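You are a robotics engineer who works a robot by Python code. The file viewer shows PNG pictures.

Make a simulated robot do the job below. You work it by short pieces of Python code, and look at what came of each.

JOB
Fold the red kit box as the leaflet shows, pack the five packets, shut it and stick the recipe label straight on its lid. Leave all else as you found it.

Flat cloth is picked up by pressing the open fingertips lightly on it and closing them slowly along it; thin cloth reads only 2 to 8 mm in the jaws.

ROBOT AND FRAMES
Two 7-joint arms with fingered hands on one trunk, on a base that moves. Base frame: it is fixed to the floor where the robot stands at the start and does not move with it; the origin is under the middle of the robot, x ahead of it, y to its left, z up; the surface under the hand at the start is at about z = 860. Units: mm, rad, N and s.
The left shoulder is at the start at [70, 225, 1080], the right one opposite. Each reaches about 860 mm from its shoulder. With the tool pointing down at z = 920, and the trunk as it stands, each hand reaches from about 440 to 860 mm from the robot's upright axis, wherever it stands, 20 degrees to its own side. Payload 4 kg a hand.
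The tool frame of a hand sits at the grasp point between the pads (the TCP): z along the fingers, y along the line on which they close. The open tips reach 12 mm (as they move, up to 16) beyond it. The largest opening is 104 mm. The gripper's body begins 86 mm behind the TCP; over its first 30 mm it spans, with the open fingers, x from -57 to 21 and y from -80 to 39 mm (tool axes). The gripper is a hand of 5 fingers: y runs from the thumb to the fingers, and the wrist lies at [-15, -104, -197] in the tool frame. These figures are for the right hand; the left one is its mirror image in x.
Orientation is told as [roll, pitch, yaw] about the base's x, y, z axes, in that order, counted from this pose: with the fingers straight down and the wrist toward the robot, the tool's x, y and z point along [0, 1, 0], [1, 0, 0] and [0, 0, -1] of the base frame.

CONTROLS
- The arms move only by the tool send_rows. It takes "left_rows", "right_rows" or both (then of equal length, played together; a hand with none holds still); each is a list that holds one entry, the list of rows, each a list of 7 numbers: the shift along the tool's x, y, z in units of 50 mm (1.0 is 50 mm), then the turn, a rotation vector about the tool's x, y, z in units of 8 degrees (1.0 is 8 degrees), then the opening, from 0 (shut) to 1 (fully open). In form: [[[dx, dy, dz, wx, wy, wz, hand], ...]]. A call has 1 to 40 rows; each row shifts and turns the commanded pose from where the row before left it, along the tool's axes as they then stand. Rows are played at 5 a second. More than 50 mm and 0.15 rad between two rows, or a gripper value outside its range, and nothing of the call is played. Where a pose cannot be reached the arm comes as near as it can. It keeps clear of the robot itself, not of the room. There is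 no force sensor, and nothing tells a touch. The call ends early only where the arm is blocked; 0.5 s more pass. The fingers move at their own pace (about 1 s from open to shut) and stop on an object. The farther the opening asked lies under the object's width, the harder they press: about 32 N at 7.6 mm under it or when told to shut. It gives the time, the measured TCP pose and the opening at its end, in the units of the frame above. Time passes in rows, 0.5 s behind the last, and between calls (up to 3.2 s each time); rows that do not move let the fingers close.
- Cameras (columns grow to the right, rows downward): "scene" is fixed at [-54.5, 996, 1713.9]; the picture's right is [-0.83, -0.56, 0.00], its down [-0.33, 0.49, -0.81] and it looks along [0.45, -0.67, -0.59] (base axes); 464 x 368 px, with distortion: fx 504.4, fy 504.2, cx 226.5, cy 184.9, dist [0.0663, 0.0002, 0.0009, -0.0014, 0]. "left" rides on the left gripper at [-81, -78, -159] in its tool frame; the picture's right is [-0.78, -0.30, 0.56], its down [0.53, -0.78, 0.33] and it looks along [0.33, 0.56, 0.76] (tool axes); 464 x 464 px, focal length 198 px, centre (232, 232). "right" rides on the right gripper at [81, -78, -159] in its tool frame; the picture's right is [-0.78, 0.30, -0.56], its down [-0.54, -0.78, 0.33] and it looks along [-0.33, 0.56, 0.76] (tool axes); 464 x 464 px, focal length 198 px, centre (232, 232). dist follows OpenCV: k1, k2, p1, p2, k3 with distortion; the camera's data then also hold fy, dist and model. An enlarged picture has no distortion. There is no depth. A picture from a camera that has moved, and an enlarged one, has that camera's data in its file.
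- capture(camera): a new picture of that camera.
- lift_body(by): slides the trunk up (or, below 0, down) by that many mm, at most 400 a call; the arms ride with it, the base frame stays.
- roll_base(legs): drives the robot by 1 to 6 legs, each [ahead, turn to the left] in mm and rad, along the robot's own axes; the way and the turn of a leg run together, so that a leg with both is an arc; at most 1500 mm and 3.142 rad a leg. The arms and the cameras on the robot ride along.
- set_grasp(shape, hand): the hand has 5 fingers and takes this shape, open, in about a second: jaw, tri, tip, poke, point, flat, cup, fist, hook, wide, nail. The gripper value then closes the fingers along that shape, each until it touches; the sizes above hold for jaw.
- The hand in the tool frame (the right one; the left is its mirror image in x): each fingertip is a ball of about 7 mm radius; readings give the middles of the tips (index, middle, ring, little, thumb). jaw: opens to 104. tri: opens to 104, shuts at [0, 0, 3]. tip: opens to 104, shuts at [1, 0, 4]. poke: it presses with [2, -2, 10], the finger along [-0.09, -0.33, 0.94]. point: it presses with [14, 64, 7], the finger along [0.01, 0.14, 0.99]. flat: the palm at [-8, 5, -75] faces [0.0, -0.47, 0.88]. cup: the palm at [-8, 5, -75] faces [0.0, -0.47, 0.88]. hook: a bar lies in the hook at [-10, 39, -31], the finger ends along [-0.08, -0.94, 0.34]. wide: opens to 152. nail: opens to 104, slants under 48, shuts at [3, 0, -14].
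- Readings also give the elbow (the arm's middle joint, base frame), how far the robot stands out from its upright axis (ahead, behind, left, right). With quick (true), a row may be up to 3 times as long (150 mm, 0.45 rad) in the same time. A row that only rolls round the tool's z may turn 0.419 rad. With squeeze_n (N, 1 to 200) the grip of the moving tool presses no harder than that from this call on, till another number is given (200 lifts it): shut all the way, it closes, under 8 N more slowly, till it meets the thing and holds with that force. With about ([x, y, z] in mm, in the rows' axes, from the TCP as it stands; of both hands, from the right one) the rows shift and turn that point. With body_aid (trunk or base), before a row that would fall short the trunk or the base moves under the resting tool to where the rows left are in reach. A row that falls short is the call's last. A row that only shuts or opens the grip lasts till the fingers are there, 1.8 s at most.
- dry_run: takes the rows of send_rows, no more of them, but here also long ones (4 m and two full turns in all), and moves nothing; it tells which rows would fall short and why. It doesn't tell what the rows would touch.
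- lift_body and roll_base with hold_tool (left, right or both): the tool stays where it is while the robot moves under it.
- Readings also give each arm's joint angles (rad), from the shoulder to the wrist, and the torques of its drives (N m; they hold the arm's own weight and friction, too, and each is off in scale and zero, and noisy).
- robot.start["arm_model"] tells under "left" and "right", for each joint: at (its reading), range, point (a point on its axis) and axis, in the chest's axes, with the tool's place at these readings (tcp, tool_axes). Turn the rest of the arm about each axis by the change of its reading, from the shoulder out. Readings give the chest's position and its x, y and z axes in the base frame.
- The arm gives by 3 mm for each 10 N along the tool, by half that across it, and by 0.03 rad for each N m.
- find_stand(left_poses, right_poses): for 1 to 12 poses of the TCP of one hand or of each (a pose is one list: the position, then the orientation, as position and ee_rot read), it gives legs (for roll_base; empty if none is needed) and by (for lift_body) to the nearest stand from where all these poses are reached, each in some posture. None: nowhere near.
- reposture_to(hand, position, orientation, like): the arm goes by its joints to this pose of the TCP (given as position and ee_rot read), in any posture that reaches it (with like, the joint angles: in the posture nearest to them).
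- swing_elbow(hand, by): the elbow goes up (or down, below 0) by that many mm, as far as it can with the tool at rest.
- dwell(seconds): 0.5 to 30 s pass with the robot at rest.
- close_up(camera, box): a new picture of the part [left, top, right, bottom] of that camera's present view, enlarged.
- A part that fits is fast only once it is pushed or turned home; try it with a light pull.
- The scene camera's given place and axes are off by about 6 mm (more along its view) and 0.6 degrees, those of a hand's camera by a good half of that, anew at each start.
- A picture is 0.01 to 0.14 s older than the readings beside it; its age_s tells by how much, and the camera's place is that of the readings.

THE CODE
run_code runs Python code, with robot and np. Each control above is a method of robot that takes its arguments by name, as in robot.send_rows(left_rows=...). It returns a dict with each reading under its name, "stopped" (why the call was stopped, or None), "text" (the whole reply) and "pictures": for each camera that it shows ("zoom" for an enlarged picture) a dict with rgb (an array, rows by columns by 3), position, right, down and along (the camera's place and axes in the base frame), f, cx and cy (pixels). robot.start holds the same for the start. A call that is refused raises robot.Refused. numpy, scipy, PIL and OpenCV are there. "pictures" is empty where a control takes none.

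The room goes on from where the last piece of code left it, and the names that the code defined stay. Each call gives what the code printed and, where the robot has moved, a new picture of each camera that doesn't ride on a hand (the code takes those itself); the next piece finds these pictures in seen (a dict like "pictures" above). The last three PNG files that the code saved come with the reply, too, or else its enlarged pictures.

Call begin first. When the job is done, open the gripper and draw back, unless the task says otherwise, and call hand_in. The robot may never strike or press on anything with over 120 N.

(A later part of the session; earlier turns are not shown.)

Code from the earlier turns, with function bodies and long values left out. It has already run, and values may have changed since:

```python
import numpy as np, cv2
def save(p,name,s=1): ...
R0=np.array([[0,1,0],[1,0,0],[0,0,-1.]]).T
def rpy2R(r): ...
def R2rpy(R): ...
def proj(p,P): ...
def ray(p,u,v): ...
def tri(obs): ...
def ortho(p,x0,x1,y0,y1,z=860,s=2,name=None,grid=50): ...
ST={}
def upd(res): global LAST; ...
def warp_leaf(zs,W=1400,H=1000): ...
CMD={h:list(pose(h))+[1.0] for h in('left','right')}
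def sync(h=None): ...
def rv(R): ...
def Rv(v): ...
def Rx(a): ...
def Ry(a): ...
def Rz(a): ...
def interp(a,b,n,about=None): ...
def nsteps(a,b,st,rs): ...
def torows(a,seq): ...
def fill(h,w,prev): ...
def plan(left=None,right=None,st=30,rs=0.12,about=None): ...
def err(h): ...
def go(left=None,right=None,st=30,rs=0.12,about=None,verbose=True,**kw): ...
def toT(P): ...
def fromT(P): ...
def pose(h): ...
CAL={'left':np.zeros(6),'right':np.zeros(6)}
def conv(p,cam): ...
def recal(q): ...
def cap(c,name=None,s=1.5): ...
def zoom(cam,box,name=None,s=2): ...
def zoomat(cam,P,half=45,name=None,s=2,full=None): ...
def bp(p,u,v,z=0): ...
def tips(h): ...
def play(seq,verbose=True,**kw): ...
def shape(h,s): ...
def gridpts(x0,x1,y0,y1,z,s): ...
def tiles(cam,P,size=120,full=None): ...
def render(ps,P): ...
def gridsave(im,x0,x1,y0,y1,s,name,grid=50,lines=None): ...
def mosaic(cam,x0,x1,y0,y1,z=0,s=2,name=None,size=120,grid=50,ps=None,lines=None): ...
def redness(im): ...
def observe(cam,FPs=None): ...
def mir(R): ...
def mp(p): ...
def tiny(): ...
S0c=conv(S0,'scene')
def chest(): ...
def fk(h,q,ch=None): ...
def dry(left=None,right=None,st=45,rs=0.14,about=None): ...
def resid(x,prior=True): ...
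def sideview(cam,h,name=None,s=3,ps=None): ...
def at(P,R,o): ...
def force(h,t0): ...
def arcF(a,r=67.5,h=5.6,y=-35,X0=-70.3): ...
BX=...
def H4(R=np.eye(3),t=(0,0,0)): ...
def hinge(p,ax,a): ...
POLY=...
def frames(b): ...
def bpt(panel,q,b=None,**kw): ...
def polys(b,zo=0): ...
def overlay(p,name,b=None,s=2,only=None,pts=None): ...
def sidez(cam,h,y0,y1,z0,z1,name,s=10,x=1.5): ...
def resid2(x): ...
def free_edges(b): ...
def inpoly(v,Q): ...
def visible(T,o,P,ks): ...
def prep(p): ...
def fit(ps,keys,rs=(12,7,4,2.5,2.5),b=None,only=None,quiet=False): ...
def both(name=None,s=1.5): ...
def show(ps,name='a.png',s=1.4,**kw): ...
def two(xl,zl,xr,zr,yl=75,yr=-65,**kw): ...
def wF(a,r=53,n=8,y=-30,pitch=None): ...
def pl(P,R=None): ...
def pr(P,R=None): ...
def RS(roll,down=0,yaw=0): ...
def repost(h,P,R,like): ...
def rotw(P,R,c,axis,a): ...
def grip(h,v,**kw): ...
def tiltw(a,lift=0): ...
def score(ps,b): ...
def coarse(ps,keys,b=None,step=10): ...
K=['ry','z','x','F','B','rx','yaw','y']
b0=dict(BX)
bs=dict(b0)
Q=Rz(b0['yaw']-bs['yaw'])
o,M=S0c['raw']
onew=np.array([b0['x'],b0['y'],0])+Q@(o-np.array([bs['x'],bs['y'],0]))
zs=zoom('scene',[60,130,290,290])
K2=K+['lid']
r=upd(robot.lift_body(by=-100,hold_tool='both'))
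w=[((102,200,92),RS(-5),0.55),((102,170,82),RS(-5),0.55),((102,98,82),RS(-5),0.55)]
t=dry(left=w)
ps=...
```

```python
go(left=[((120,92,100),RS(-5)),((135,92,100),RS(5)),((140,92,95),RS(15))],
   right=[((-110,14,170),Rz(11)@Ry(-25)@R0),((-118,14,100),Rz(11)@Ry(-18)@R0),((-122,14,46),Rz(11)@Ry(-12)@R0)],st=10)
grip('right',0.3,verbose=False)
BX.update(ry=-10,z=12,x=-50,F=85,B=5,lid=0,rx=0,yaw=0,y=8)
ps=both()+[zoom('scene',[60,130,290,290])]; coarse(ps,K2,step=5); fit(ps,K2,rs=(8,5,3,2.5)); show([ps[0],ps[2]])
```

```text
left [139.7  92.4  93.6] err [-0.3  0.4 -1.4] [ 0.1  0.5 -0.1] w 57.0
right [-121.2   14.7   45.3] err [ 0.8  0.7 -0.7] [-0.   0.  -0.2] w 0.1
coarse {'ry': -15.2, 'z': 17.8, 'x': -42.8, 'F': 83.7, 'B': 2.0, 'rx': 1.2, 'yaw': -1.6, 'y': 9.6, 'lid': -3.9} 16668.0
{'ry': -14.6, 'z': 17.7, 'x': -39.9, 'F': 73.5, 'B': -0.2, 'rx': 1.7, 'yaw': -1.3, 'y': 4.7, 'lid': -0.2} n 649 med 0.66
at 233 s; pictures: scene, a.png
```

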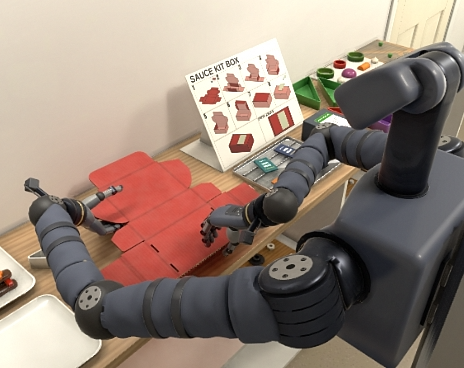

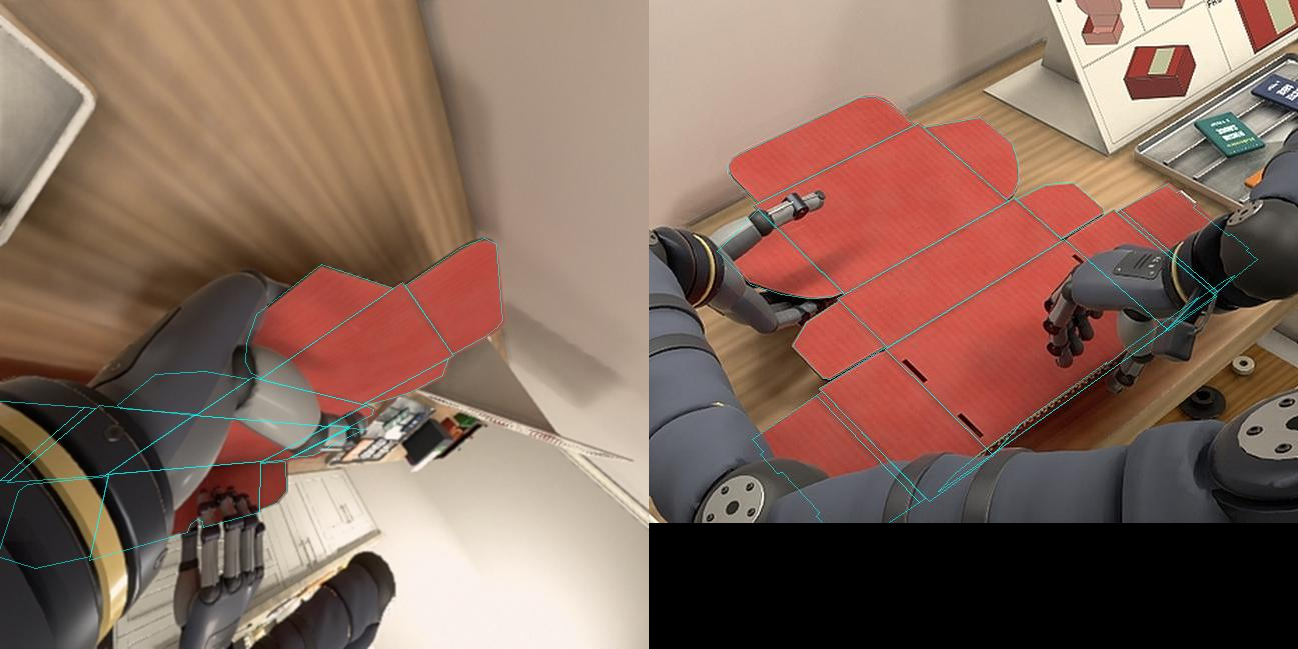

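```python
grip('right',1.0,verbose=False)
go(right=[((-103,22,50),Ry(-3)@R0)],verbose=False); t0r=np.array(ST['right_joint torques'])
go(right=[((-103,22,25),Ry(-1)@R0)],left=[((136,92,97),RS(22))],st=6,verbose=False); print(force('right',t0r))
go(right=[((-103,22,10),R0)],left=[((130,92,100),RS(30))],st=5); print(force('right',t0r),ST['right_fingertips'])
BX.update(ry=0,z=0,x=-39,B=27,lid=8,rx=0)
ps=both()+[zoom('scene',[60,110,290,290])]; coarse(ps,['x','B','lid','F'],step=5); fit(ps,K2,rs=(8,5,3,2.5)); show([ps[1],ps[2]])
```

```text
[-0.19 -2.22  6.49]
left [129.1  92.5  99.7] err [-0.9  0.5 -0.3] [0.1 0.2 0. ] w 57.0
right [-99.9  22.3  16.9] err [3.1 0.3 6.9] [ 0.1 -1.4 -0.3] w 97.7
[ 1.8  -3.59 11.29] [[6.6, 59.2, 2.7], [-10.2, 61.3, 4.7], [-26.7, 60.3, 0.3], [-43.2, 55.4, -18.0], [-0.1, -59.9, 0.9]]
coarse {'x': -37.9, 'B': 28.6, 'lid': 7.7, 'F': 74.6} 18316.0
{'ry': -4.0, 'z': 2.1, 'x': -39.5, 'F': 75.8, 'B': 24.3, 'rx': 0.2, 'yaw': -1.8, 'y': 6.1, 'lid': 5.1} n 671 med 0.66
at 242 s; pictures: scene, a.png
```

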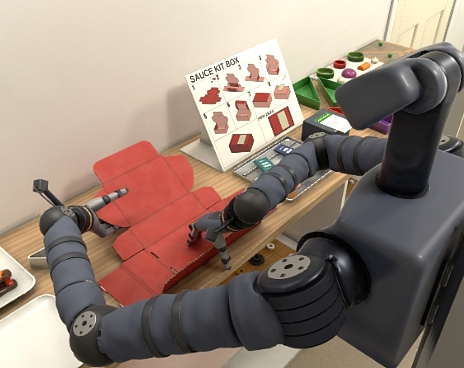

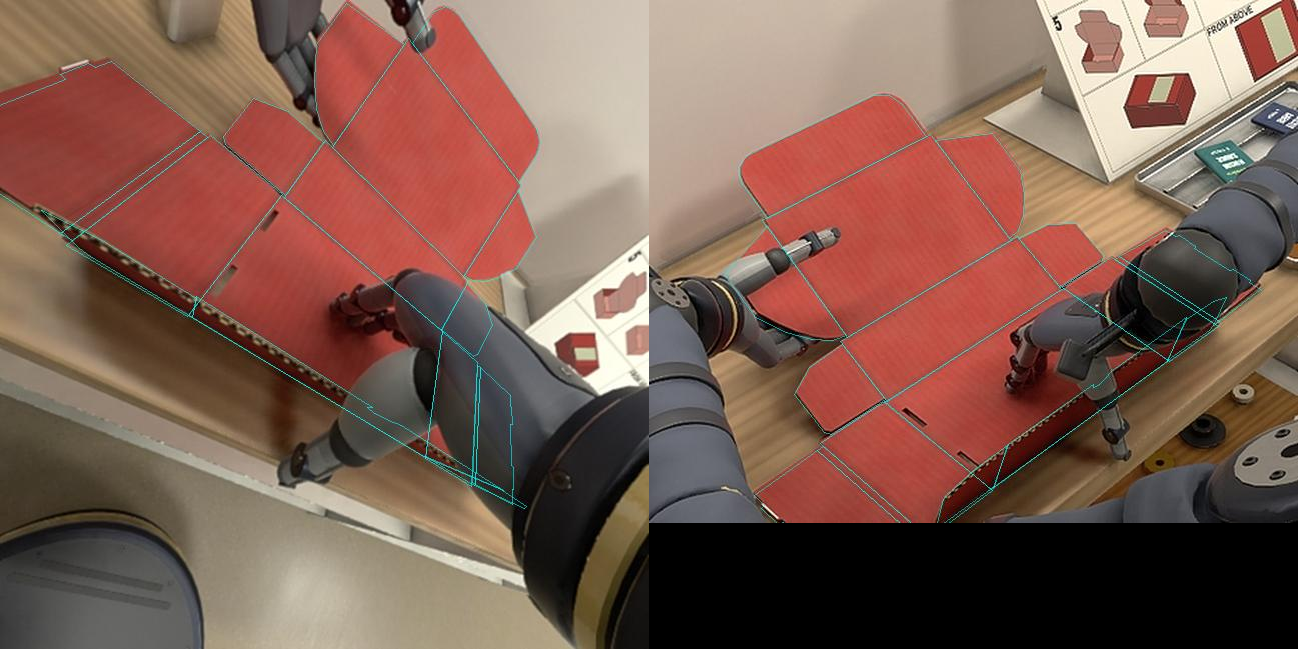

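```python
go(right=[((-103,22,6),R0)],verbose=False)
BF=dict(BX,ry=0,rx=0,z=0)
def wB(a,r=130,roll=None,y=86):
    R=RS(min(a+5,97) if roll is None else roll,0,BF['yaw'])
    return (at(bpt('B',(66.7+r,y,-9),b=BF,B=a),R,(0,36,4)),R)
w=[wB(a,r=135-(a-35)*0.2) for a in range(35,101,5)]
print(dry(left=w+[wB(a,r=122) for a in (110,120,130)]))
go(left=w,st=8,rs=0.09); print(force('right',t0r),ST['left_joint angles'])
BX.update(ry=0,z=0,B=92,lid=12)
ps=both()+[zoom('scene',[60,80,290,290])]; coarse(ps,['x','B','lid'],step=5); fit(ps,K2,rs=(8,5,3,2.5)); show([ps[1],ps[2]])
```

```text
ok
left [-18.2  96.1 118.4] err [-0.2  0.7  1.1] [0.1 0.4 0.1] w 57.2
[ 2.45 -0.85 13.39] [0.227, 0.634, -0.387, 1.792, 2.1, -0.515, 0.117]
coarse {'x': -41.7, 'B': 90.9, 'lid': 14.6} 15423.0
{'ry': -2.0, 'z': -4.2, 'x': -38.0, 'F': 74.4, 'B': 97.1, 'rx': 0.3, 'yaw': -1.2, 'y': 6.2, 'lid': 3.8} n 618 med 0.59
at 251 s; pictures: scene, a.png
```

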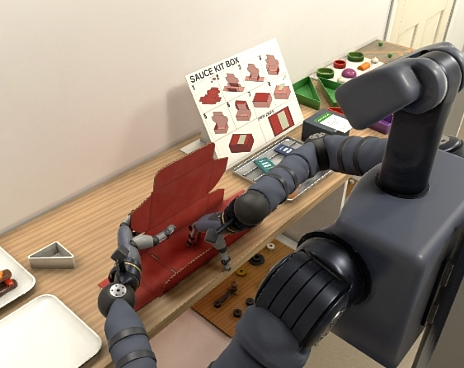

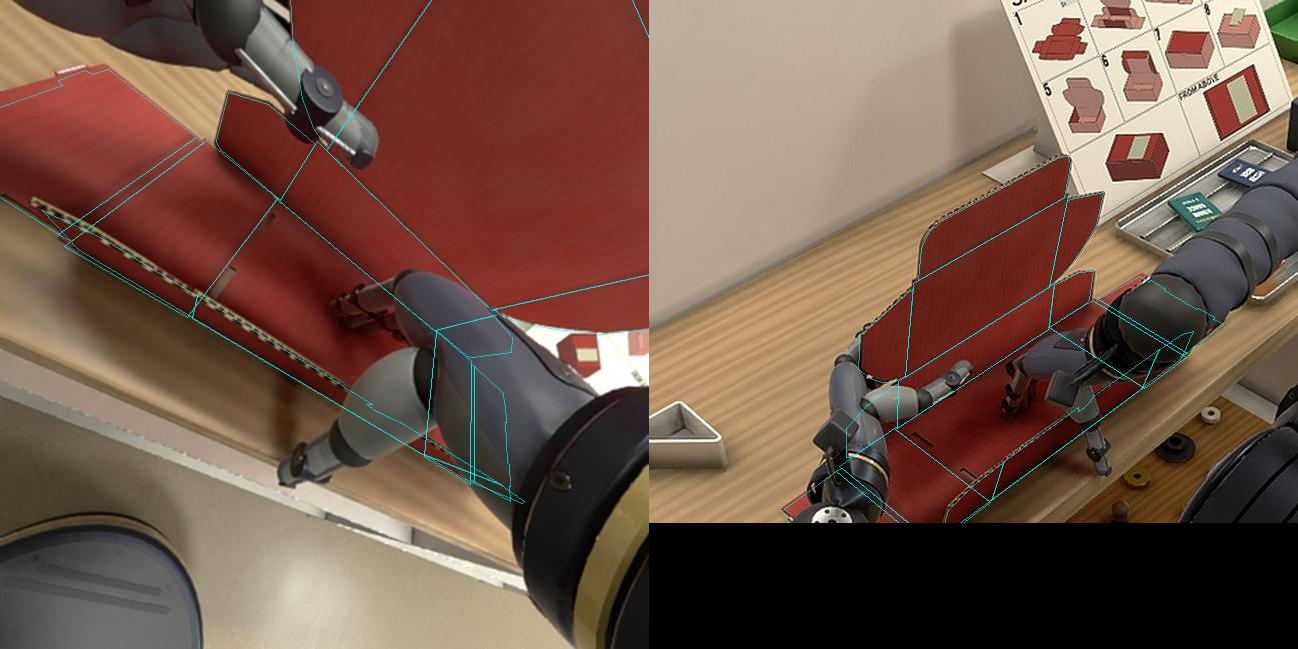

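```python
BF.update(x=-39,yaw=-1.2,y=6)
def wB2(a,r=128,y=86,roll=95,dn=12):
    R=Rx(dn)@RS(min(roll,a+5),0,BF['yaw'])
    return (at(bpt('B',(66.7+r,y,-9),b=BF,B=a),R,(0,36,4)),R)
go(left=[wB2(a) for a in (105,110,115,120,124)],st=8,rs=0.09); print(force('right',t0r))
BX.update(ry=0,z=0,rx=0,B=120,lid=6)
def obs(keys,box=(60,80,290,290),co=None,rs=(8,5,3,2.5),name='a.png',which=(1,2)):
    global ps
    ps=both()+[zoom('scene',box)]
    if co: coarse(ps,co,step=5)
    fit(ps,keys,rs=rs)
    if name: show([ps[i] for i in which],name)
obs(['x','yaw','B','lid'],co=['B','lid'])
upd(robot.dwell(seconds=2))
go(left=[wB2(a) for a in (115,105,95,85,75)],st=8,rs=0.09)
BX.update(B=88,lid=0)
obs(['x','yaw','B','lid'],co=['B','lid'],name='b.png')
```

```text
left [-71.   96.9 111.5] err [-0.7 -0.3  2.4] [0.1 0.1 0.2] w 56.9
[ 2.18 -2.37 14.87]
coarse {'B': 140.2, 'lid': -11.1} 17402.0
{'x': -39.4, 'yaw': -0.4, 'B': 139.8, 'lid': -11.2} n 593 med 1.09
left [ 35.3  94.2 129.2] err [-0.7  1.2  0.8] [0.  0.2 0.1] w 56.9
coarse {'B': 93.6, 'lid': -1.3} 16867.0
{'x': -41.6, 'yaw': -1.2, 'B': 92.2, 'lid': -0.3} n 583 med 0.83
at 264 s; pictures: scene, a.png, b.png
```

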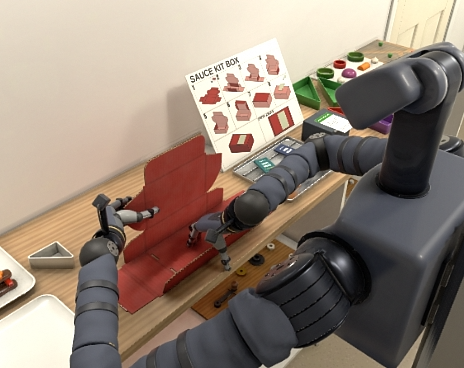

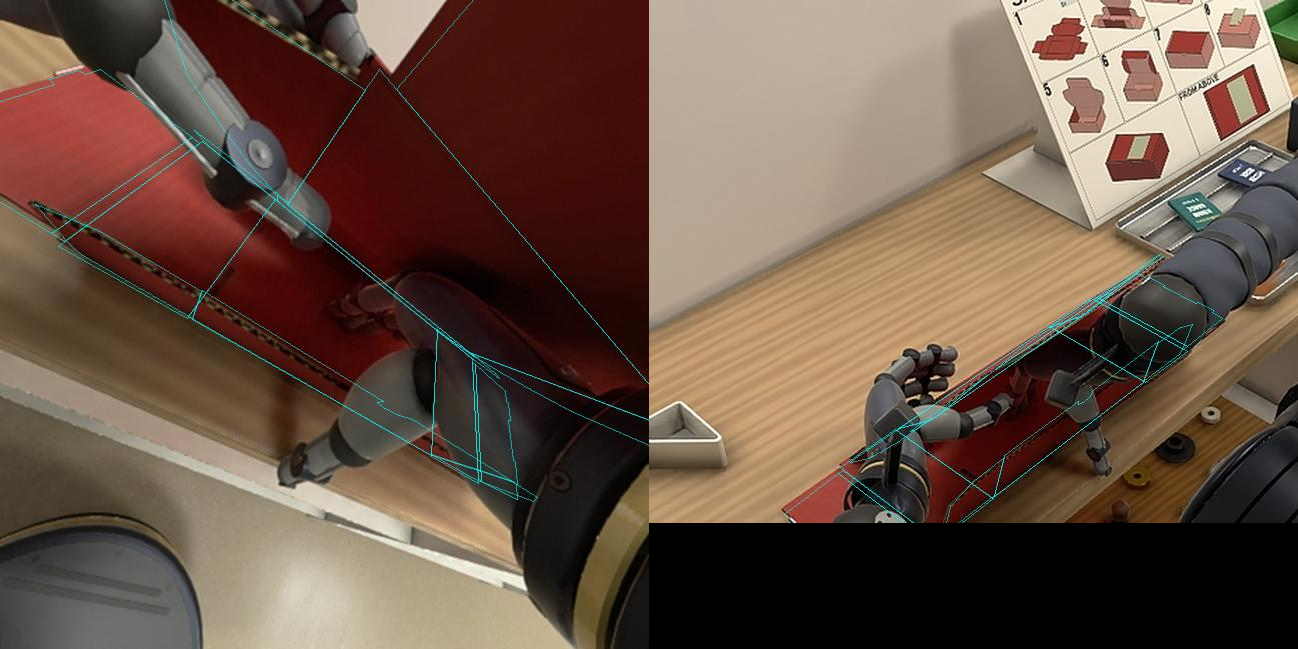

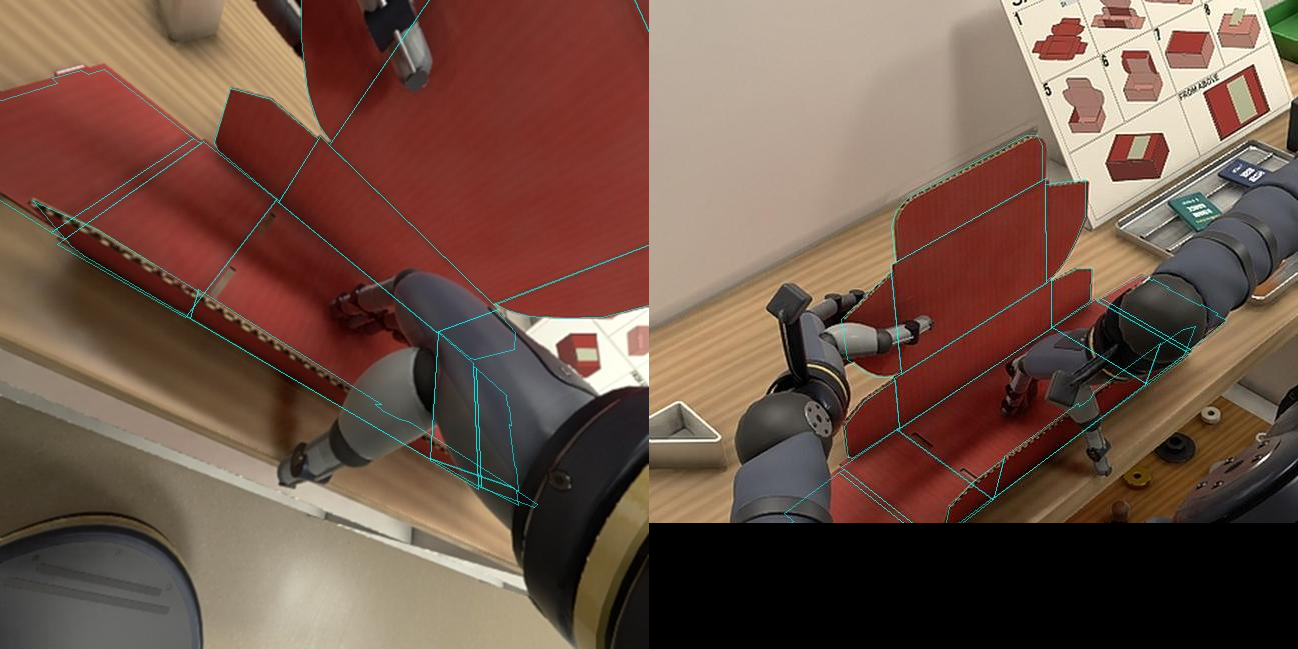

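```python
P,R=CMD['left'][:2]
go(left=[(P+[-10,0,0],),(P+[-10,130,30],),((-40,280,190),RS(90,30)),((-70,260,170),Rz(-55)@Ry(-15)@R0)],st=25,rs=0.14)
shape('left','point')
go(right=[((-103,22,25),),((-103,-25,25),)],st=10,verbose=False)
r=upd(robot.lift_body(by=70,hold_tool='both')); print(r['stopped'],toT(ST['chest position']))
go(right=[((-103,-25,20),)],verbose=False); t0r=np.array(ST['right_joint torques'])
go(right=[((-103,-25,5),)],st=5); print(force('right',t0r))
obs(['x','y','yaw','B','lid','F'],which=(0,1)); print(ST['left_joint angles'],ST['right_joint angles'])
```

```text
left [-69.5 260.2 170.2] err [0.5 0.2 0.2] [ 0.2  0.4 -0. ] w 56.9
left point 0.4 [[-14.3, 68.1, -2.8], [10.3, -8.1, -51.8], [25.3, -10.0, -58.1], [38.6, -11.1, -61.0], [-17.7, 32.9, -25.7]] None
None [-545.83    2.01  382.8 ]
right [-101.9  -23.2   12.2] err [1.1 1.8 7.2] [ 0.1 -1.7 -0.3] w 96.7
[ 0.84  0.64 10.01]
{'x': -39.3, 'y': 6.4, 'yaw': -1.7, 'B': 94.3, 'lid': -0.5, 'F': 71.7} n 770 med 0.72
[0.375, 1.204, -0.321, 2.018, 1.689, -0.963, -0.497] [1.049, 0.454, -1.644, 2.047, 0.342, -1.569, 1.644]
at 278 s; pictures: scene, a.png
```

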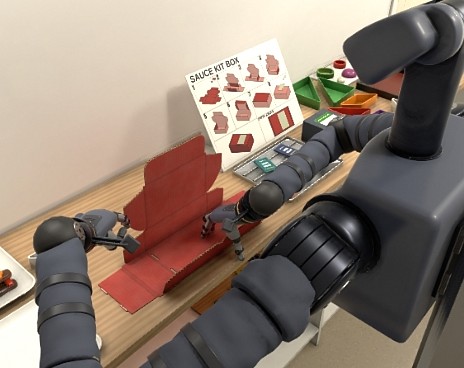

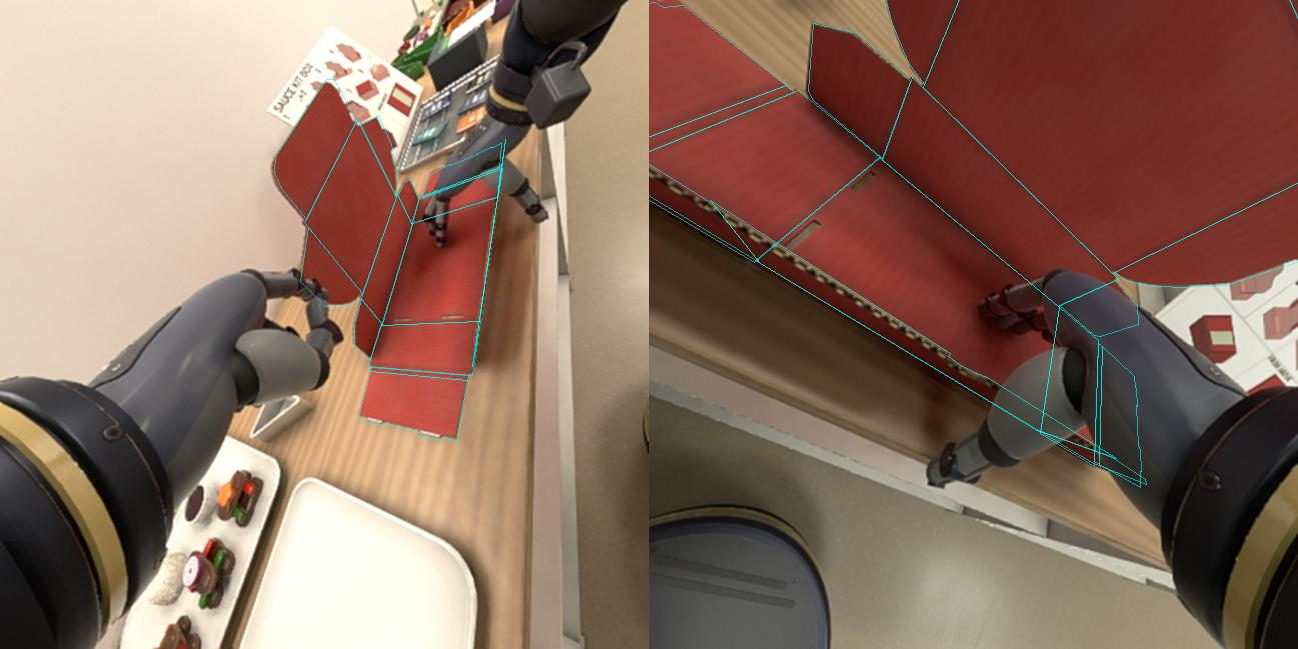

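```python
RF=Rz(-17)@Ry(-45)@R0
def wFl(a,r=52,y=80): return pl(bpt('F',(-66.7-r,y,-8.5),F=a),RF)
w0=[pl((-170,200,130),Rz(-30)@Ry(-35)@R0),pl((-175,90,60),RF)]
w=[wFl(a) for a in (60,75,90,100,110,117,123)]
t=dry(left=w0+w); print(t)
if t=='ok':
    go(left=w0,st=25,verbose=False); go(left=w,st=6)
    BX['F']=122; obs(['x','y','yaw','F'],name='a.png',which=(0,1))
    upd(robot.dwell(seconds=2.5))
    go(left=[wFl(a) for a in (110,95,80,65)],st=8,verbose=False)
    BX['F']=90; obs(['x','y','yaw','F'],name=None)
```

```text
ok
left [-121.1  112.7    6.8] err [-0.4 -0.9  2.8] [-0.2  0.1 -0.1] w 95.8
{'x': -33.3, 'y': 7.6, 'yaw': -4.2, 'F': 111.6} n 620 med 0.73
{'x': -33.9, 'y': 7.6, 'yaw': -4.1, 'F': 85.9} n 611 med 0.71
at 294 s; pictures: scene, a.png
```

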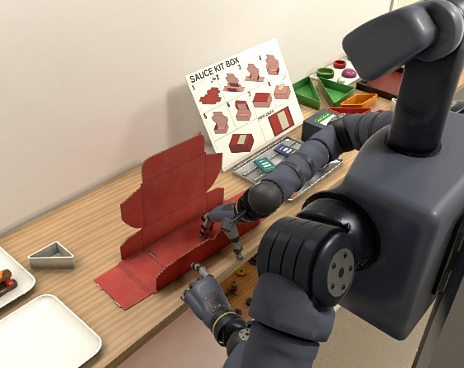

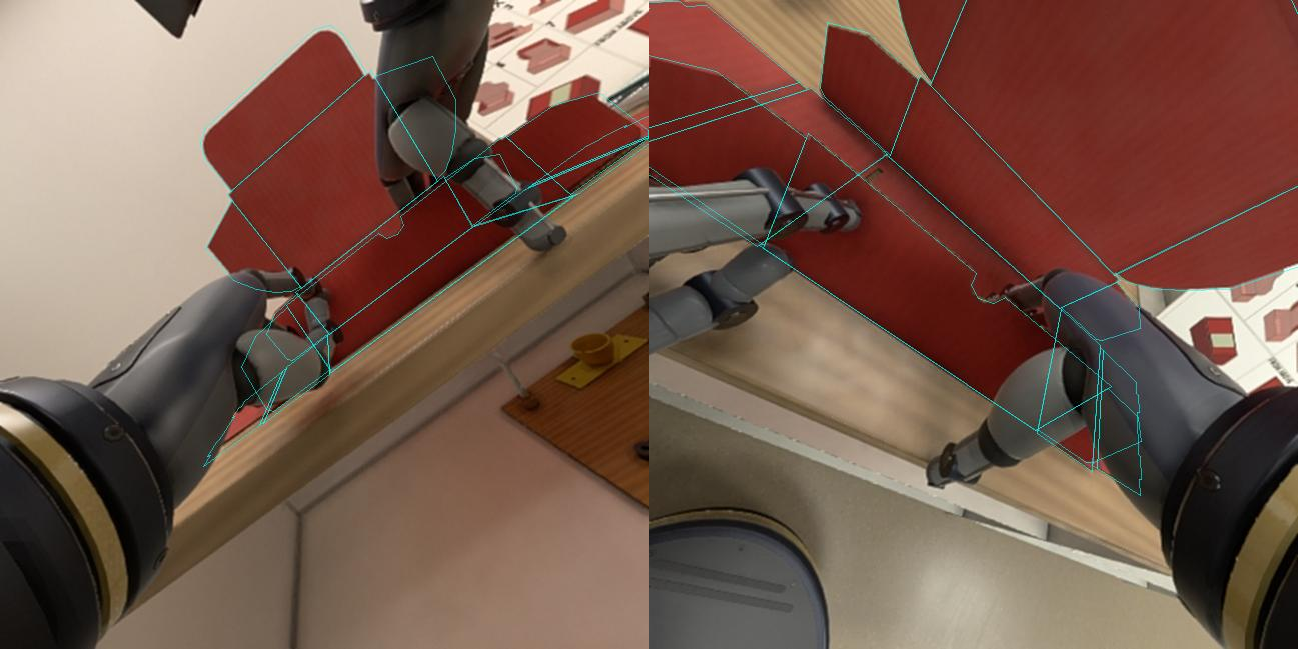

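```python
go(right=[((-103,-25,-1),)],st=3,verbose=False); print(force('right',t0r))
go(left=[wFl(a,y=70) for a in (75,90,100,110,117,121)],st=6)
BX['F']=118; obs(['x','y','yaw','F'],name=None)
upd(robot.dwell(seconds=2))
go(left=[wFl(a,y=70) for a in (110,95,80,65)],st=8,verbose=False)
BX['F']=90; obs(['x','y','yaw','F','B'],name=None); tiny()
```

```text
[ 5.21  1.41 17.61]
left [-116.1  105.7    6.9] err [-1.8 -1.   2.1] [-0.2 -0.2  0.1] w 96.0
{'x': -32.9, 'y': 7.7, 'yaw': -4.5, 'F': 117.0} n 592 med 0.71
{'x': -34.0, 'y': 7.6, 'yaw': -4.5, 'F': 91.4, 'B': 93.8} n 623 med 0.74
at 305 s; pictures: scene, t.png
```

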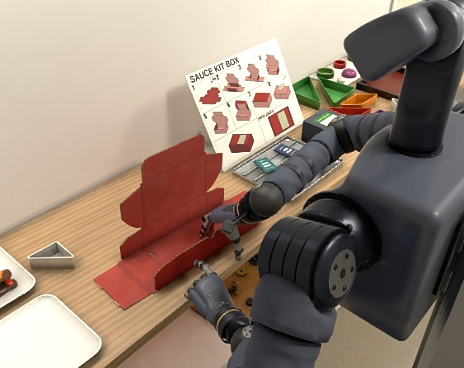

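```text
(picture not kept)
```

```python
def hand_caps(shape,op=1.0):
    C=[]; X=[3,-14,-31,-47]; nm=['idx','mid','ring','lit']
    M=[np.array([x,32,-76.-d]) for x,d in zip(X,(0,0,3,9))]
    for m,n in zip(M,nm): C.append(('palm',m,np.array([-15+(m[0]+20)*0.7,-45,-118.]),12))
    C+=[('palm',np.array([-15,-10,-98.]),np.array([-15,-45,-118.]),17),('flange',np.array([-15,-62,-141.]),np.array([-15,-75,-158.]),37),('wrist',np.array([-15,-104,-197.]),np.array([-15,-104,-197.]),47),('cam',np.array([85,-85,-168.]),np.array([90,-93,-180.]),24)]
    def chain(n,pts,rs):
        for a,b,r in zip(pts[:-1],pts[1:],rs): C.append((n,np.array(a,float),np.array(b,float),r))
    def curl(i): chain(nm[i],[M[i],(X[i]+3,31,M[i][2]+47),(X[i]+4,3,M[i][2]+47),(X[i]+6,-7,M[i][2]+24)],(8,8,7))
    TB=(2,-32,-90)
    if shape=='point':
        chain('idx',[M[0],(9,57,-36),(12,64,-13)],(8,7.5)); chain('tip',[(12,64,-13),(13.5,62.5,0)],(7,))
        for i in(1,2,3): curl(i)
        chain('thumb',[TB,(10,-16,-45),(15,13,-23),(18,31,-27)],(15,9,7))
    elif shape=='poke':
        chain('idx',[M[0],(2,18,-31),(2,8,-8)],(8,7.5)); chain('tip',[(2,8,-8),(2,1,3)],(7,))
        for i in(1,2,3): curl(i)
        chain('thumb',[TB,(5,-45,-50),(8,-20,-23),(11,-3,-40)],(15,9,7))
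    else:
        y=7+52*op
        for i,(tx,tz) in enumerate(((6,3.5),(-11,4),(-28,0),(-43,-14))):
            if shape in('tip','nail') and i>0 or shape=='tri' and i>1: curl(i); continue
            if shape=='nail': chain('idx',[M[0],(2,y+29-8*op,-38),(1,y+16,-17),(1,y,-14)],(8,7.5,7)); continue
            t=np.array([tx if shape!='tip' else 1,y,tz]); d=t-M[i]; L=np.linalg.norm(d); n=np.array([0,d[2],-d[1]])/L
            chain(nm[i],[M[i],M[i]+d*0.52+n*11,M[i]+d*0.83+n*6,t],(8,7.5,7))
        if shape=='nail': chain('thumb',[TB,(1,-38-18*op,-52),(1,-y-22,-17),(1,-y,-15)],(15,9,7))
        else: chain('thumb',[TB,(1,-30-26*op,-52),(0,-y-10,-18),(0,-y-1,2)],(15,9,7))
    return C
def hand_pts(h,P,R,shape,op):
    pts=[];rs=[];ns=[]
    for n,a,b,r in hand_caps(shape,op):
        for t in np.linspace(0,1,max(1,int(np.linalg.norm(b-a)/6)+1)):
            q=a+(b-a)*t
            if h=='left': q=q*[-1,1,1]
            pts.append(P+R@q); rs.append(r); ns.append(n)
    return np.array(pts),np.array(rs),np.array(ns)
def dist_poly(v,Q):
    v=np.array(v,float); d=np.full(len(Q),1e9)
    for i in range(len(v)):
        a,c=v[i],v[(i+1)%len(v)]; t=np.clip((Q[:,:2]-a)@(c-a)/((c-a)@(c-a)),0,1); d=np.minimum(d,np.linalg.norm(Q[:,:2]-a-t[:,None]*(c-a),axis=1))
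    d[inpoly(v,Q)]=0
    return np.hypot(d,Q[:,2])
def clear(h,w,b=None,shape=None,op=None,thr=5,other=None):
    shape=shape or ST[h+'_shape']; op=(w[2] if len(w)>2 and w[2] is not None else CMD[h][2]) if op is None else op
    pts,rs,ns=hand_pts(h,np.asarray(w[0],float),w[1],shape,op); T=frames(b or BX); out={}
    def add(k,d):
        for n in set(ns[d<thr]): out[(str(n),k)]=round(float(d[ns==n].min()))
    for k,v in POLY.items():
        Mi=np.linalg.inv(T[k]); add(k,dist_poly(v,pts@Mi[:3,:3].T+Mi[:3,3])-rs-1.3)
    add('table',np.hypot(np.maximum(pts[:,2]+1.3,0),np.maximum(-157-pts[:,0],0))-rs)
    if other is not False:
        o='left' if h=='right' else 'right'; wo=other or CMD[o]
        p2,r2,n2=hand_pts(o,np.asarray(wo[0],float),wo[1],ST[o+'_shape'],wo[2] if len(wo)>2 else CMD[o][2])
        D=np.linalg.norm(pts[:,None]-p2[None],axis=2)-rs[:,None]-r2[None]; add('other',D.min(1)-10)
    return ' '.join(f'{a}-{k}:{d}' for (a,k),d in sorted(out.items(),key=lambda x:x[1]))
def earpt(k,a,r=45,z=38,n=8.5):
    s=1 if k[-1]=='L' else -1; sx=1 if k[1]=='B' else -1
    return bpt(k,(sx*(66.7+z),s*(105+r),-n),**{k:a})
REb=Rz(BX['yaw']-42)@Ry(0)@R0
for a in(0,30,60,90,110,125): print(a,clear('left',pl(earpt('eBL',a),REb),dict(BX,eBL=a)))
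REf=Rz(BX['yaw']-80)@R0
for a in(0,30,60,90,110,125): print(a,clear('left',pl(earpt('eFL',a),REf),dict(BX,eBL=90,eFL=a)))
tiny()
```

```text
0 tip-eBL:0 idx-eBL:2
30 tip-eBL:0 idx-eBL:2
60 tip-eBL:0 idx-eBL:1
90 tip-eBL:0 idx-eBL:0
110 tip-eBL:-1 idx-eBL:-1
125 idx-eBL:-2 tip-eBL:-1
0 idx-eFL:-2 tip-eFL:-1
30 tip-eFL:-2 idx-eFL:-2
60 tip-eFL:-2 idx-eFL:-2
90 idx-eFL:-2 tip-eFL:-1
110 idx-eFL:-1 tip-eFL:0
125 tip-eFL:0 idx-eFL:0
at 305 s; pictures: t.png
```

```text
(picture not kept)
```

```python
def B_(x,y,z): return bpt('base',(x,y,z))
def chk(h,ws,b=None,thr=4,st=15):
    seq=plan(**{h:ws},st=st)[h]; last=''
    for i,w in enumerate(seq):
        c=clear(h,w,b,thr=thr)
        if c and c!=last: print('  step',i,'/',len(seq),w[0].round(),c)
        last=c
w0=[pl((-170,130,90),RF),pl((-100,250,130),Rz(-40)@Ry(-15)@R0),pl(B_(85,215,70),REb),pl(B_(90,190,40),REb),pl(earpt('eBL',-10),REb)]
w=[pl(earpt('eBL',a),REb) for a in (0,15,30,45,60,75,90,100,110,117,122)]
chk('left',w0); t=dry(left=w0+w); print(t)
if t=='ok':
    go(left=w0,st=25,verbose=False); go(left=w,st=6)
    BX['eBL']=118; obs(['x','y','yaw','B','eBL'],name='a.png',which=(0,1))
    upd(robot.dwell(seconds=2))
    go(left=[pl(earpt('eBL',a),REb) for a in (110,95,80,65)],st=8,verbose=False)
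    BX['eBL']=88; obs(['x','y','yaw','B','eBL'],name='b.png',which=(0,1))
```

```text
left hand would fall short: row 13, 23 (row 13: joint 1, 5 at its end (1 is at the shoulder); short by 30.0 mm and 0.0 rad; another posture of the arm reaches the last pose; with body_aid the robot looks for a place from which the rows are in reach)
at 307 s; pictures: scene
```

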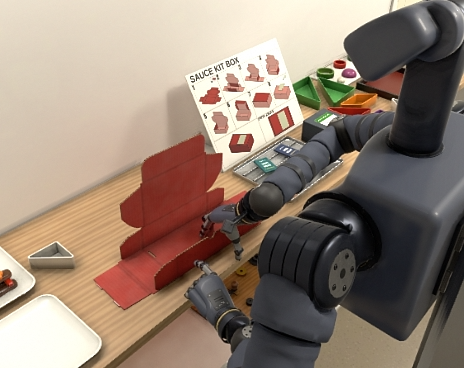

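```python
print(ST['left_joint angles'],toT(ST['left_elbow']),toT(ST['chest position']))
routes=[[pl((-170,130,100),RF),pl((-60,250,150),Rz(-20)@Ry(-45)@R0),pl((0,250,150),REb)],
[pl((-170,130,100),RF),pl((-130,260,130),Rz(-70)@Ry(-35)@R0),pl((-20,250,130),Rz(-70)@Ry(-10)@R0)],
[pl((-170,130,100),RF),pl((-130,280,130),Rz(10)@Ry(-35)@R0),pl((-20,280,130),Rz(0)@Ry(-10)@R0)]]
for r_ in routes: print(dry(left=r_+w0[2:]+w))
tiny()
```

```text
[-0.281, 0.721, -0.82, 2.136, 1.834, 0.674, -1.485] [-534.09  434.13  138.  ] [-548.66    3.55  389.1 ]
left hand would fall short: row 17, 27 (row 17: joint 1, 5 at its end (1 is at the shoulder); short by 28.0 mm and 0.0 rad; another posture of the arm reaches the last pose; with body_aid the robot looks for a place from which the rows are in reach)
ok
left hand would fall short: row 5, 6, 7, 8, 9, 10 (row 5: joint 4 at its end (1 is at the shoulder); short by 28.0 mm and 0.105 rad; another posture of the arm reaches the last pose; with body_aid the robot looks for a place from which the rows are in reach)
at 309 s; pictures: scene, t.png
```

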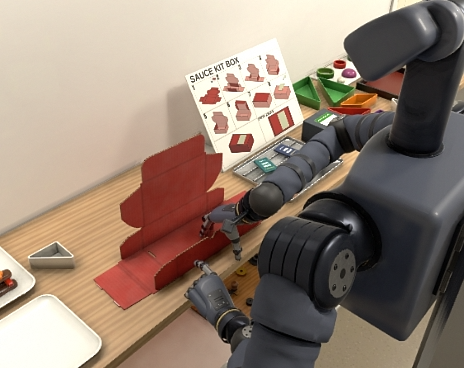

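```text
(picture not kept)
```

```python
w0=routes[1]+w0[2:]; chk('left',w0)
go(left=w0,st=30,rs=0.14,verbose=False); print(ST['left_joint angles']); go(left=w,st=6)
BX['eBL']=118; obs(['x','y','yaw','B','eBL'],name='a.png',which=(0,1))
upd(robot.dwell(seconds=2))
go(left=[pl(earpt('eBL',a),REb) for a in (110,95,80,65)],st=8,verbose=False)
BX['eBL']=88; obs(['x','y','yaw','B','eBL'],name='b.png',which=(0,1))
```

```text
[0.803, 0.808, -0.923, 1.614, -1.934, 0.997, 2.918]
left [-36.8 157.2  37.2] err [1.9 8.6 2.1] [-0.5 -0.4  1. ] w 0.0
{'x': -41.1, 'y': 3.7, 'yaw': 0.3, 'B': 94.7, 'eBL': 109.9} n 526 med 0.7
{'x': -42.8, 'y': 5.8, 'yaw': 4.2, 'B': 98.4, 'eBL': 99.2} n 524 med 0.69
at 326 s; pictures: scene, a.png, b.png
```

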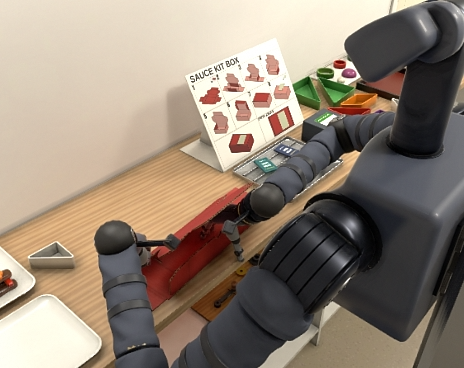

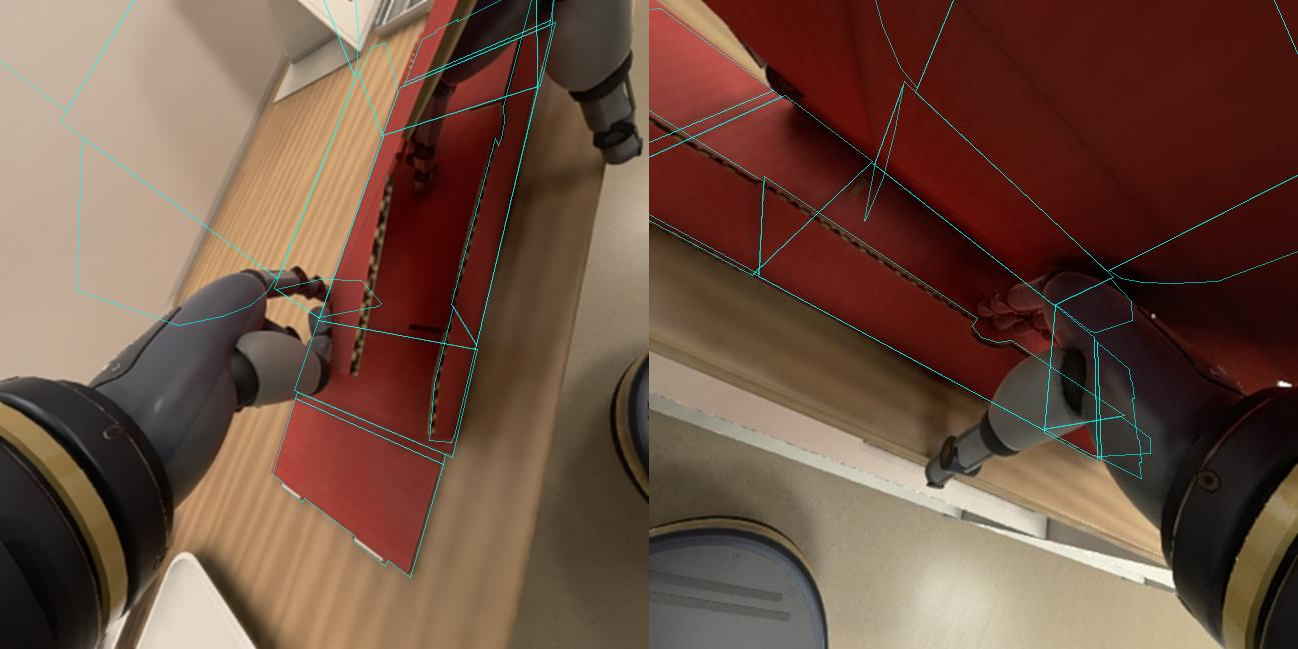

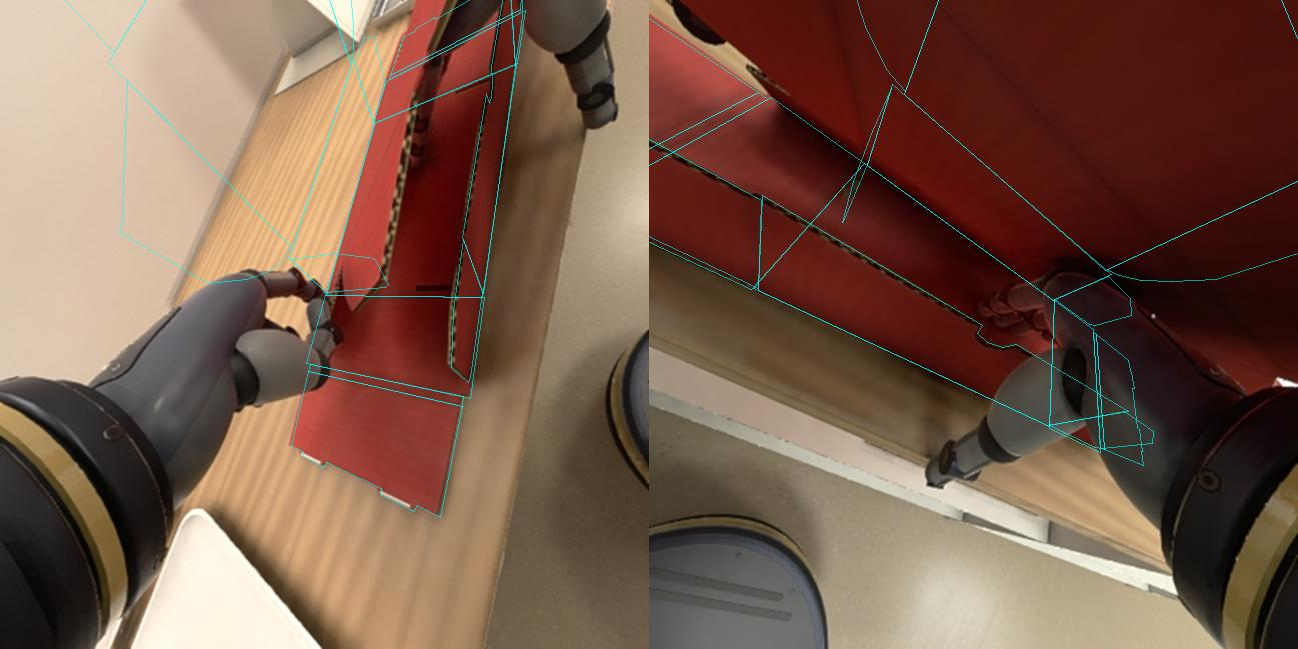

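```python
BX.update(B=94,eBL=0)
go(left=[pl(B_(50,160,40),REb),pl(B_(95,165,40),REb),pl(B_(95,220,50),REb)],st=8)
BX.update(B=105,eBL=0); obs(['x','y','yaw','B','eBL','lid','F'],co=['B','lid','eBL'],which=(0,2))
```

```text
left [  2.2 287.   50.4] err [-0.4  0.2  0.4] [0.3 0.3 0.1] w 96.2
coarse {'B': 112.0, 'lid': -2.5, 'eBL': 1.1} 9510.0
{'x': -41.7, 'y': 6.4, 'yaw': 4.3, 'B': 112.3, 'eBL': 1.6, 'lid': -2.7, 'F': 91.8} n 604 med 0.56
at 333 s; pictures: scene, a.png
```

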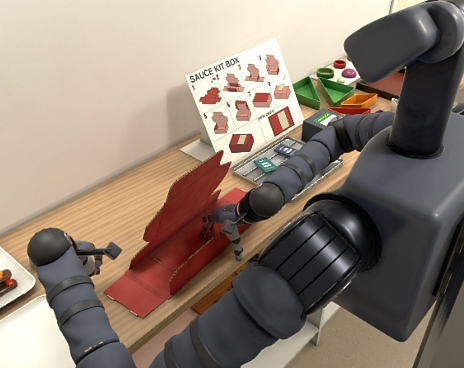

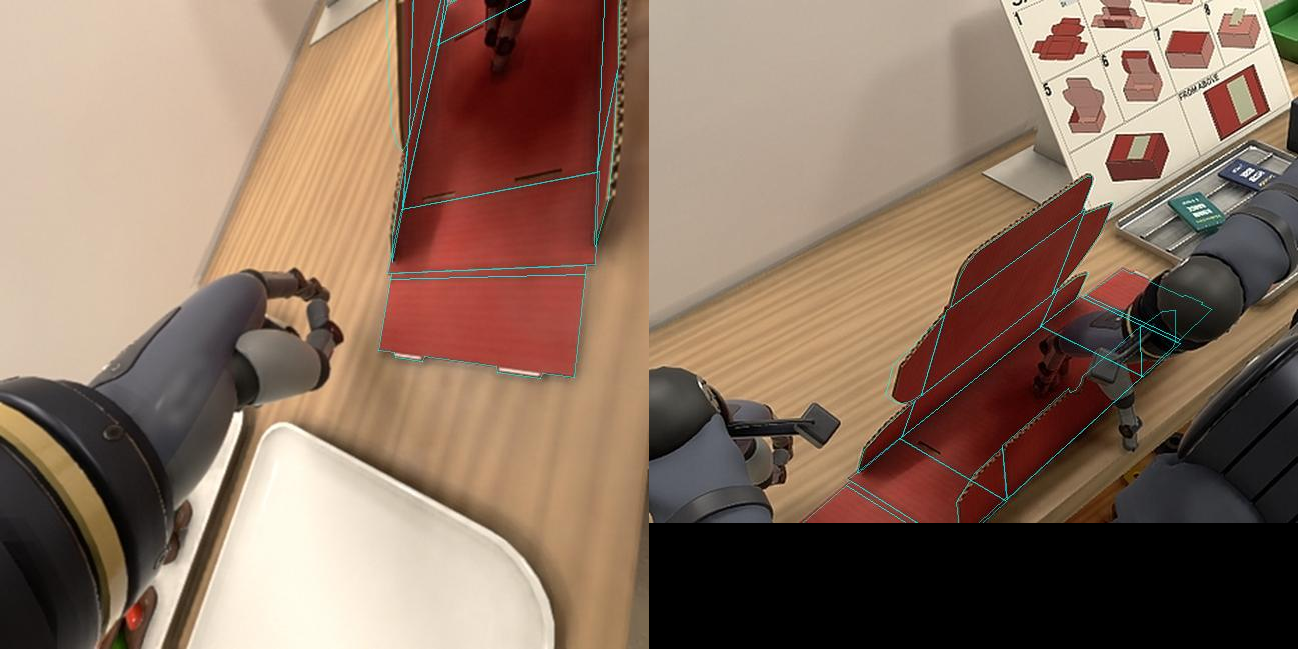

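```python
w=[((-10,330,130),),((-20,340,260),)]
print(dry(left=w)); go(left=w,verbose=False)
RL=Rz(-50)@Ry(-10)@R0
repost('left',(-20,340,260),RL,[0.9,1.0,-0.7,1.8,1.4,-1.3,0.2])
RL=Rz(-50)@Ry(-30)@R0
def wLid(a,r=120,y=82): return pl(bpt('B',(66.7+r,y,8.5),B=a),RL)
for a in (125,110,90,75,65): print(a,clear('left',wLid(a),dict(BX,B=min(a,112))))
RL=Rz(-35)@Ry(-40)@R0
for a in (125,110,90,75,65): print(a,clear('left',wLid(a),dict(BX,B=min(a,112))))
tiny()
```

```text
ok
left repost None [0.752, 1.131, -0.333, 1.731, 1.696, -1.342, -0.487] [-0.6   0.19 -0.3 ] [0.1  0.01 0.03]
125 lit-dL:3
110 ring-dL:-9 palm-dL:-5 idx-lid:0 lit-dL:0 tip-lid:1 mid-dL:1 idx-dL:2
90 ring-dL:-6 lit-dL:-4 tip-lid:3 palm-dL:4 idx-lid:5
75 lit-dL:-8 ring-dL:-3 tip-lid:3
65 lit-dL:-8 ring-dL:0 tip-lid:3
125 thumb-eFL:3
110 lit-dL:0 tip-lid:3 idx-lid:3
90 tip-lid:3 lit-dL:4
75 tip-lid:3
65 tip-lid:3
at 343 s; pictures: scene, t.png
```

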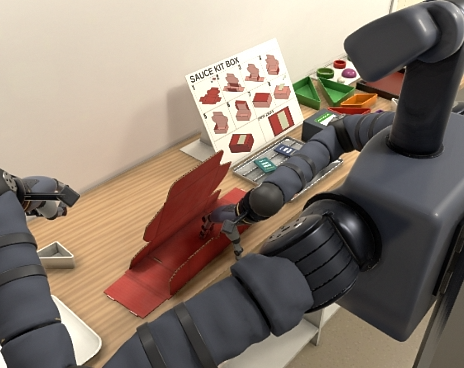

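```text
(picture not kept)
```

```python
RL=Rx(25)@RS(95,0,BX['yaw'])
def wLid(a,r=125,y=80): return pl(bpt('B',(66.7+r,y,9),B=a),RL)
for a in (125,110,90,75,65): print(a,clear('left',wLid(a),dict(BX,B=min(a,112))))
P0=wLid(128)[0]
w0=[(P0+[0,130,60],RL),(P0,RL)]; w=[wLid(a) for a in (112,100,90,80,72,66)]
chk('left',w0); t=dry(left=w0+w); print(t)
if t=='ok':
    go(left=w0,st=25,verbose=False); go(left=w,st=8)
    BX.update(B=72,lid=-8); obs(['x','y','yaw','B','lid'],co=['B','lid'],name=None)
    go(left=[wLid(a) for a in (80,95,110)],st=10,verbose=False)
    BX.update(B=92,lid=-3); obs(['x','y','yaw','B','lid'],co=['B','lid'],which=(0,2)); print(ST['left_joint angles'])
```

```text
125 lit-eFL:-9 ring-eFL:-4
110 idx-lid:0 tip-lid:1 idx-dL:1 tip-dL:2
90 tip-lid:2 idx-lid:2 tip-dL:3 idx-dL:3
75 tip-lid:3 idx-lid:3 tip-dL:4 idx-dL:4
65 tip-lid:3 idx-lid:3 idx-dL:4 tip-dL:5
  step 22 / 24 [-126.  102.   80.] lit-eFL:-6 ring-eFL:-1
  step 23 / 24 [-126.   89.   74.] ring-eFL:-8 lit-eFL:-7
ok
left [ 0.6 97.6 98. ] err [ 0.2 -0.7 -0.8] [-0.1 -0.1 -0.1] w 0.0
coarse {'B': 65.4, 'lid': -2.3} 18848.0
{'x': -42.8, 'y': 3.8, 'yaw': 4.8, 'B': 66.0, 'lid': -3.4} n 581 med 0.71
coarse {'B': 75.3, 'lid': 2.5} 16864.0
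{'x': -42.5, 'y': 5.5, 'yaw': 4.6, 'B': 76.3, 'lid': 1.5} n 580 med 0.86
[-0.024, 0.754, -0.431, 2.091, 1.073, -0.405, 0.78]
at 358 s; pictures: scene, a.png
```

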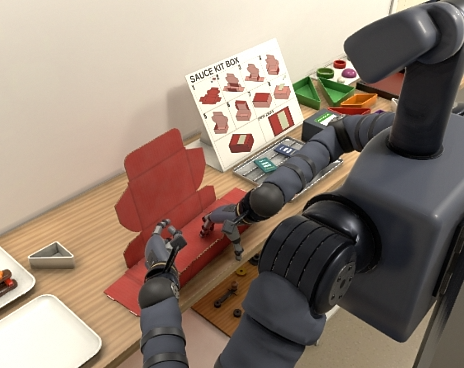

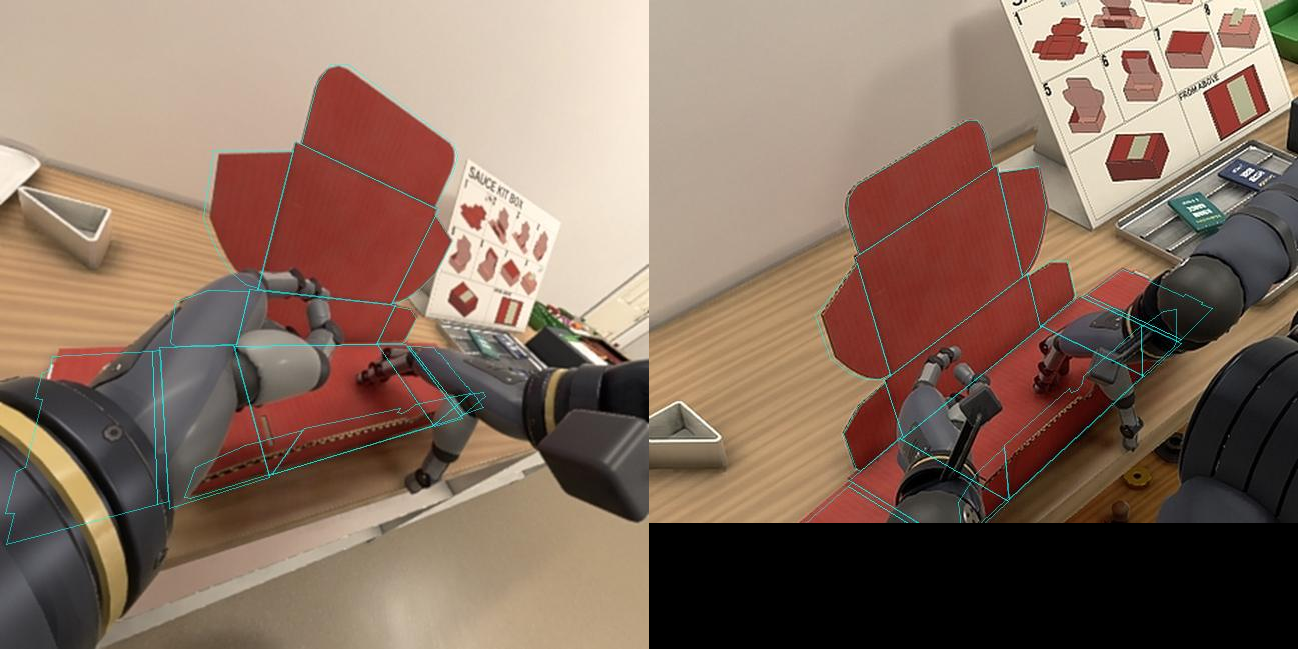

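```python
def safe(h,ws,b=None,lim=1,st=15,ignore=()):
    seq=plan(**{h:ws},st=st)[h]; bad={}
    for i,w in enumerate(seq):
        for c in clear(h,w,b,thr=lim).split():
            k,d=c.split(':')
            if not any(k.startswith(g) or k.endswith(g) for g in ignore) and int(d)<bad.get(k,(99,))[0]: bad[k]=(int(d),i,len(seq))
    t=dry(**{h:ws})
    if bad: print('CLEARANCE',bad)
    if t!='ok': print(t)
    return not bad and t=='ok'
P,R=CMD['left'][:2]
w=[(P+[10,30,40],),(P+[10,170,70],Rx(25)@RS(95,0,0))]
if safe('left',w): go(left=w,st=25)
shape('left','jaw')
obs(['x','y','yaw','B','lid','F','eFL','eBL','dL'],co=['F'],rs=(12,8,5,3,2.5),which=(0,1))
```

```text
left [-85.8 259.2 166.7] err [-0.8  0.6  1.4] [-0.2 -0.2  0.2] w 96.0
left jaw 94.5 [[-5.5, 59.2, 2.7], [11.1, 54.8, 4.5], [28.6, 54.0, 2.1], [44.6, 46.7, -14.5], [-1.0, -55.7, 3.5]] None
coarse {'F': 96.8} 11319.0
{'x': -42.9, 'y': 5.5, 'yaw': 4.4, 'B': 74.8, 'lid': 3.3, 'F': 94.5, 'eFL': -2.1, 'eBL': 3.4, 'dL': 9.5} n 695 med 0.83
at 363 s; pictures: scene, a.png
```

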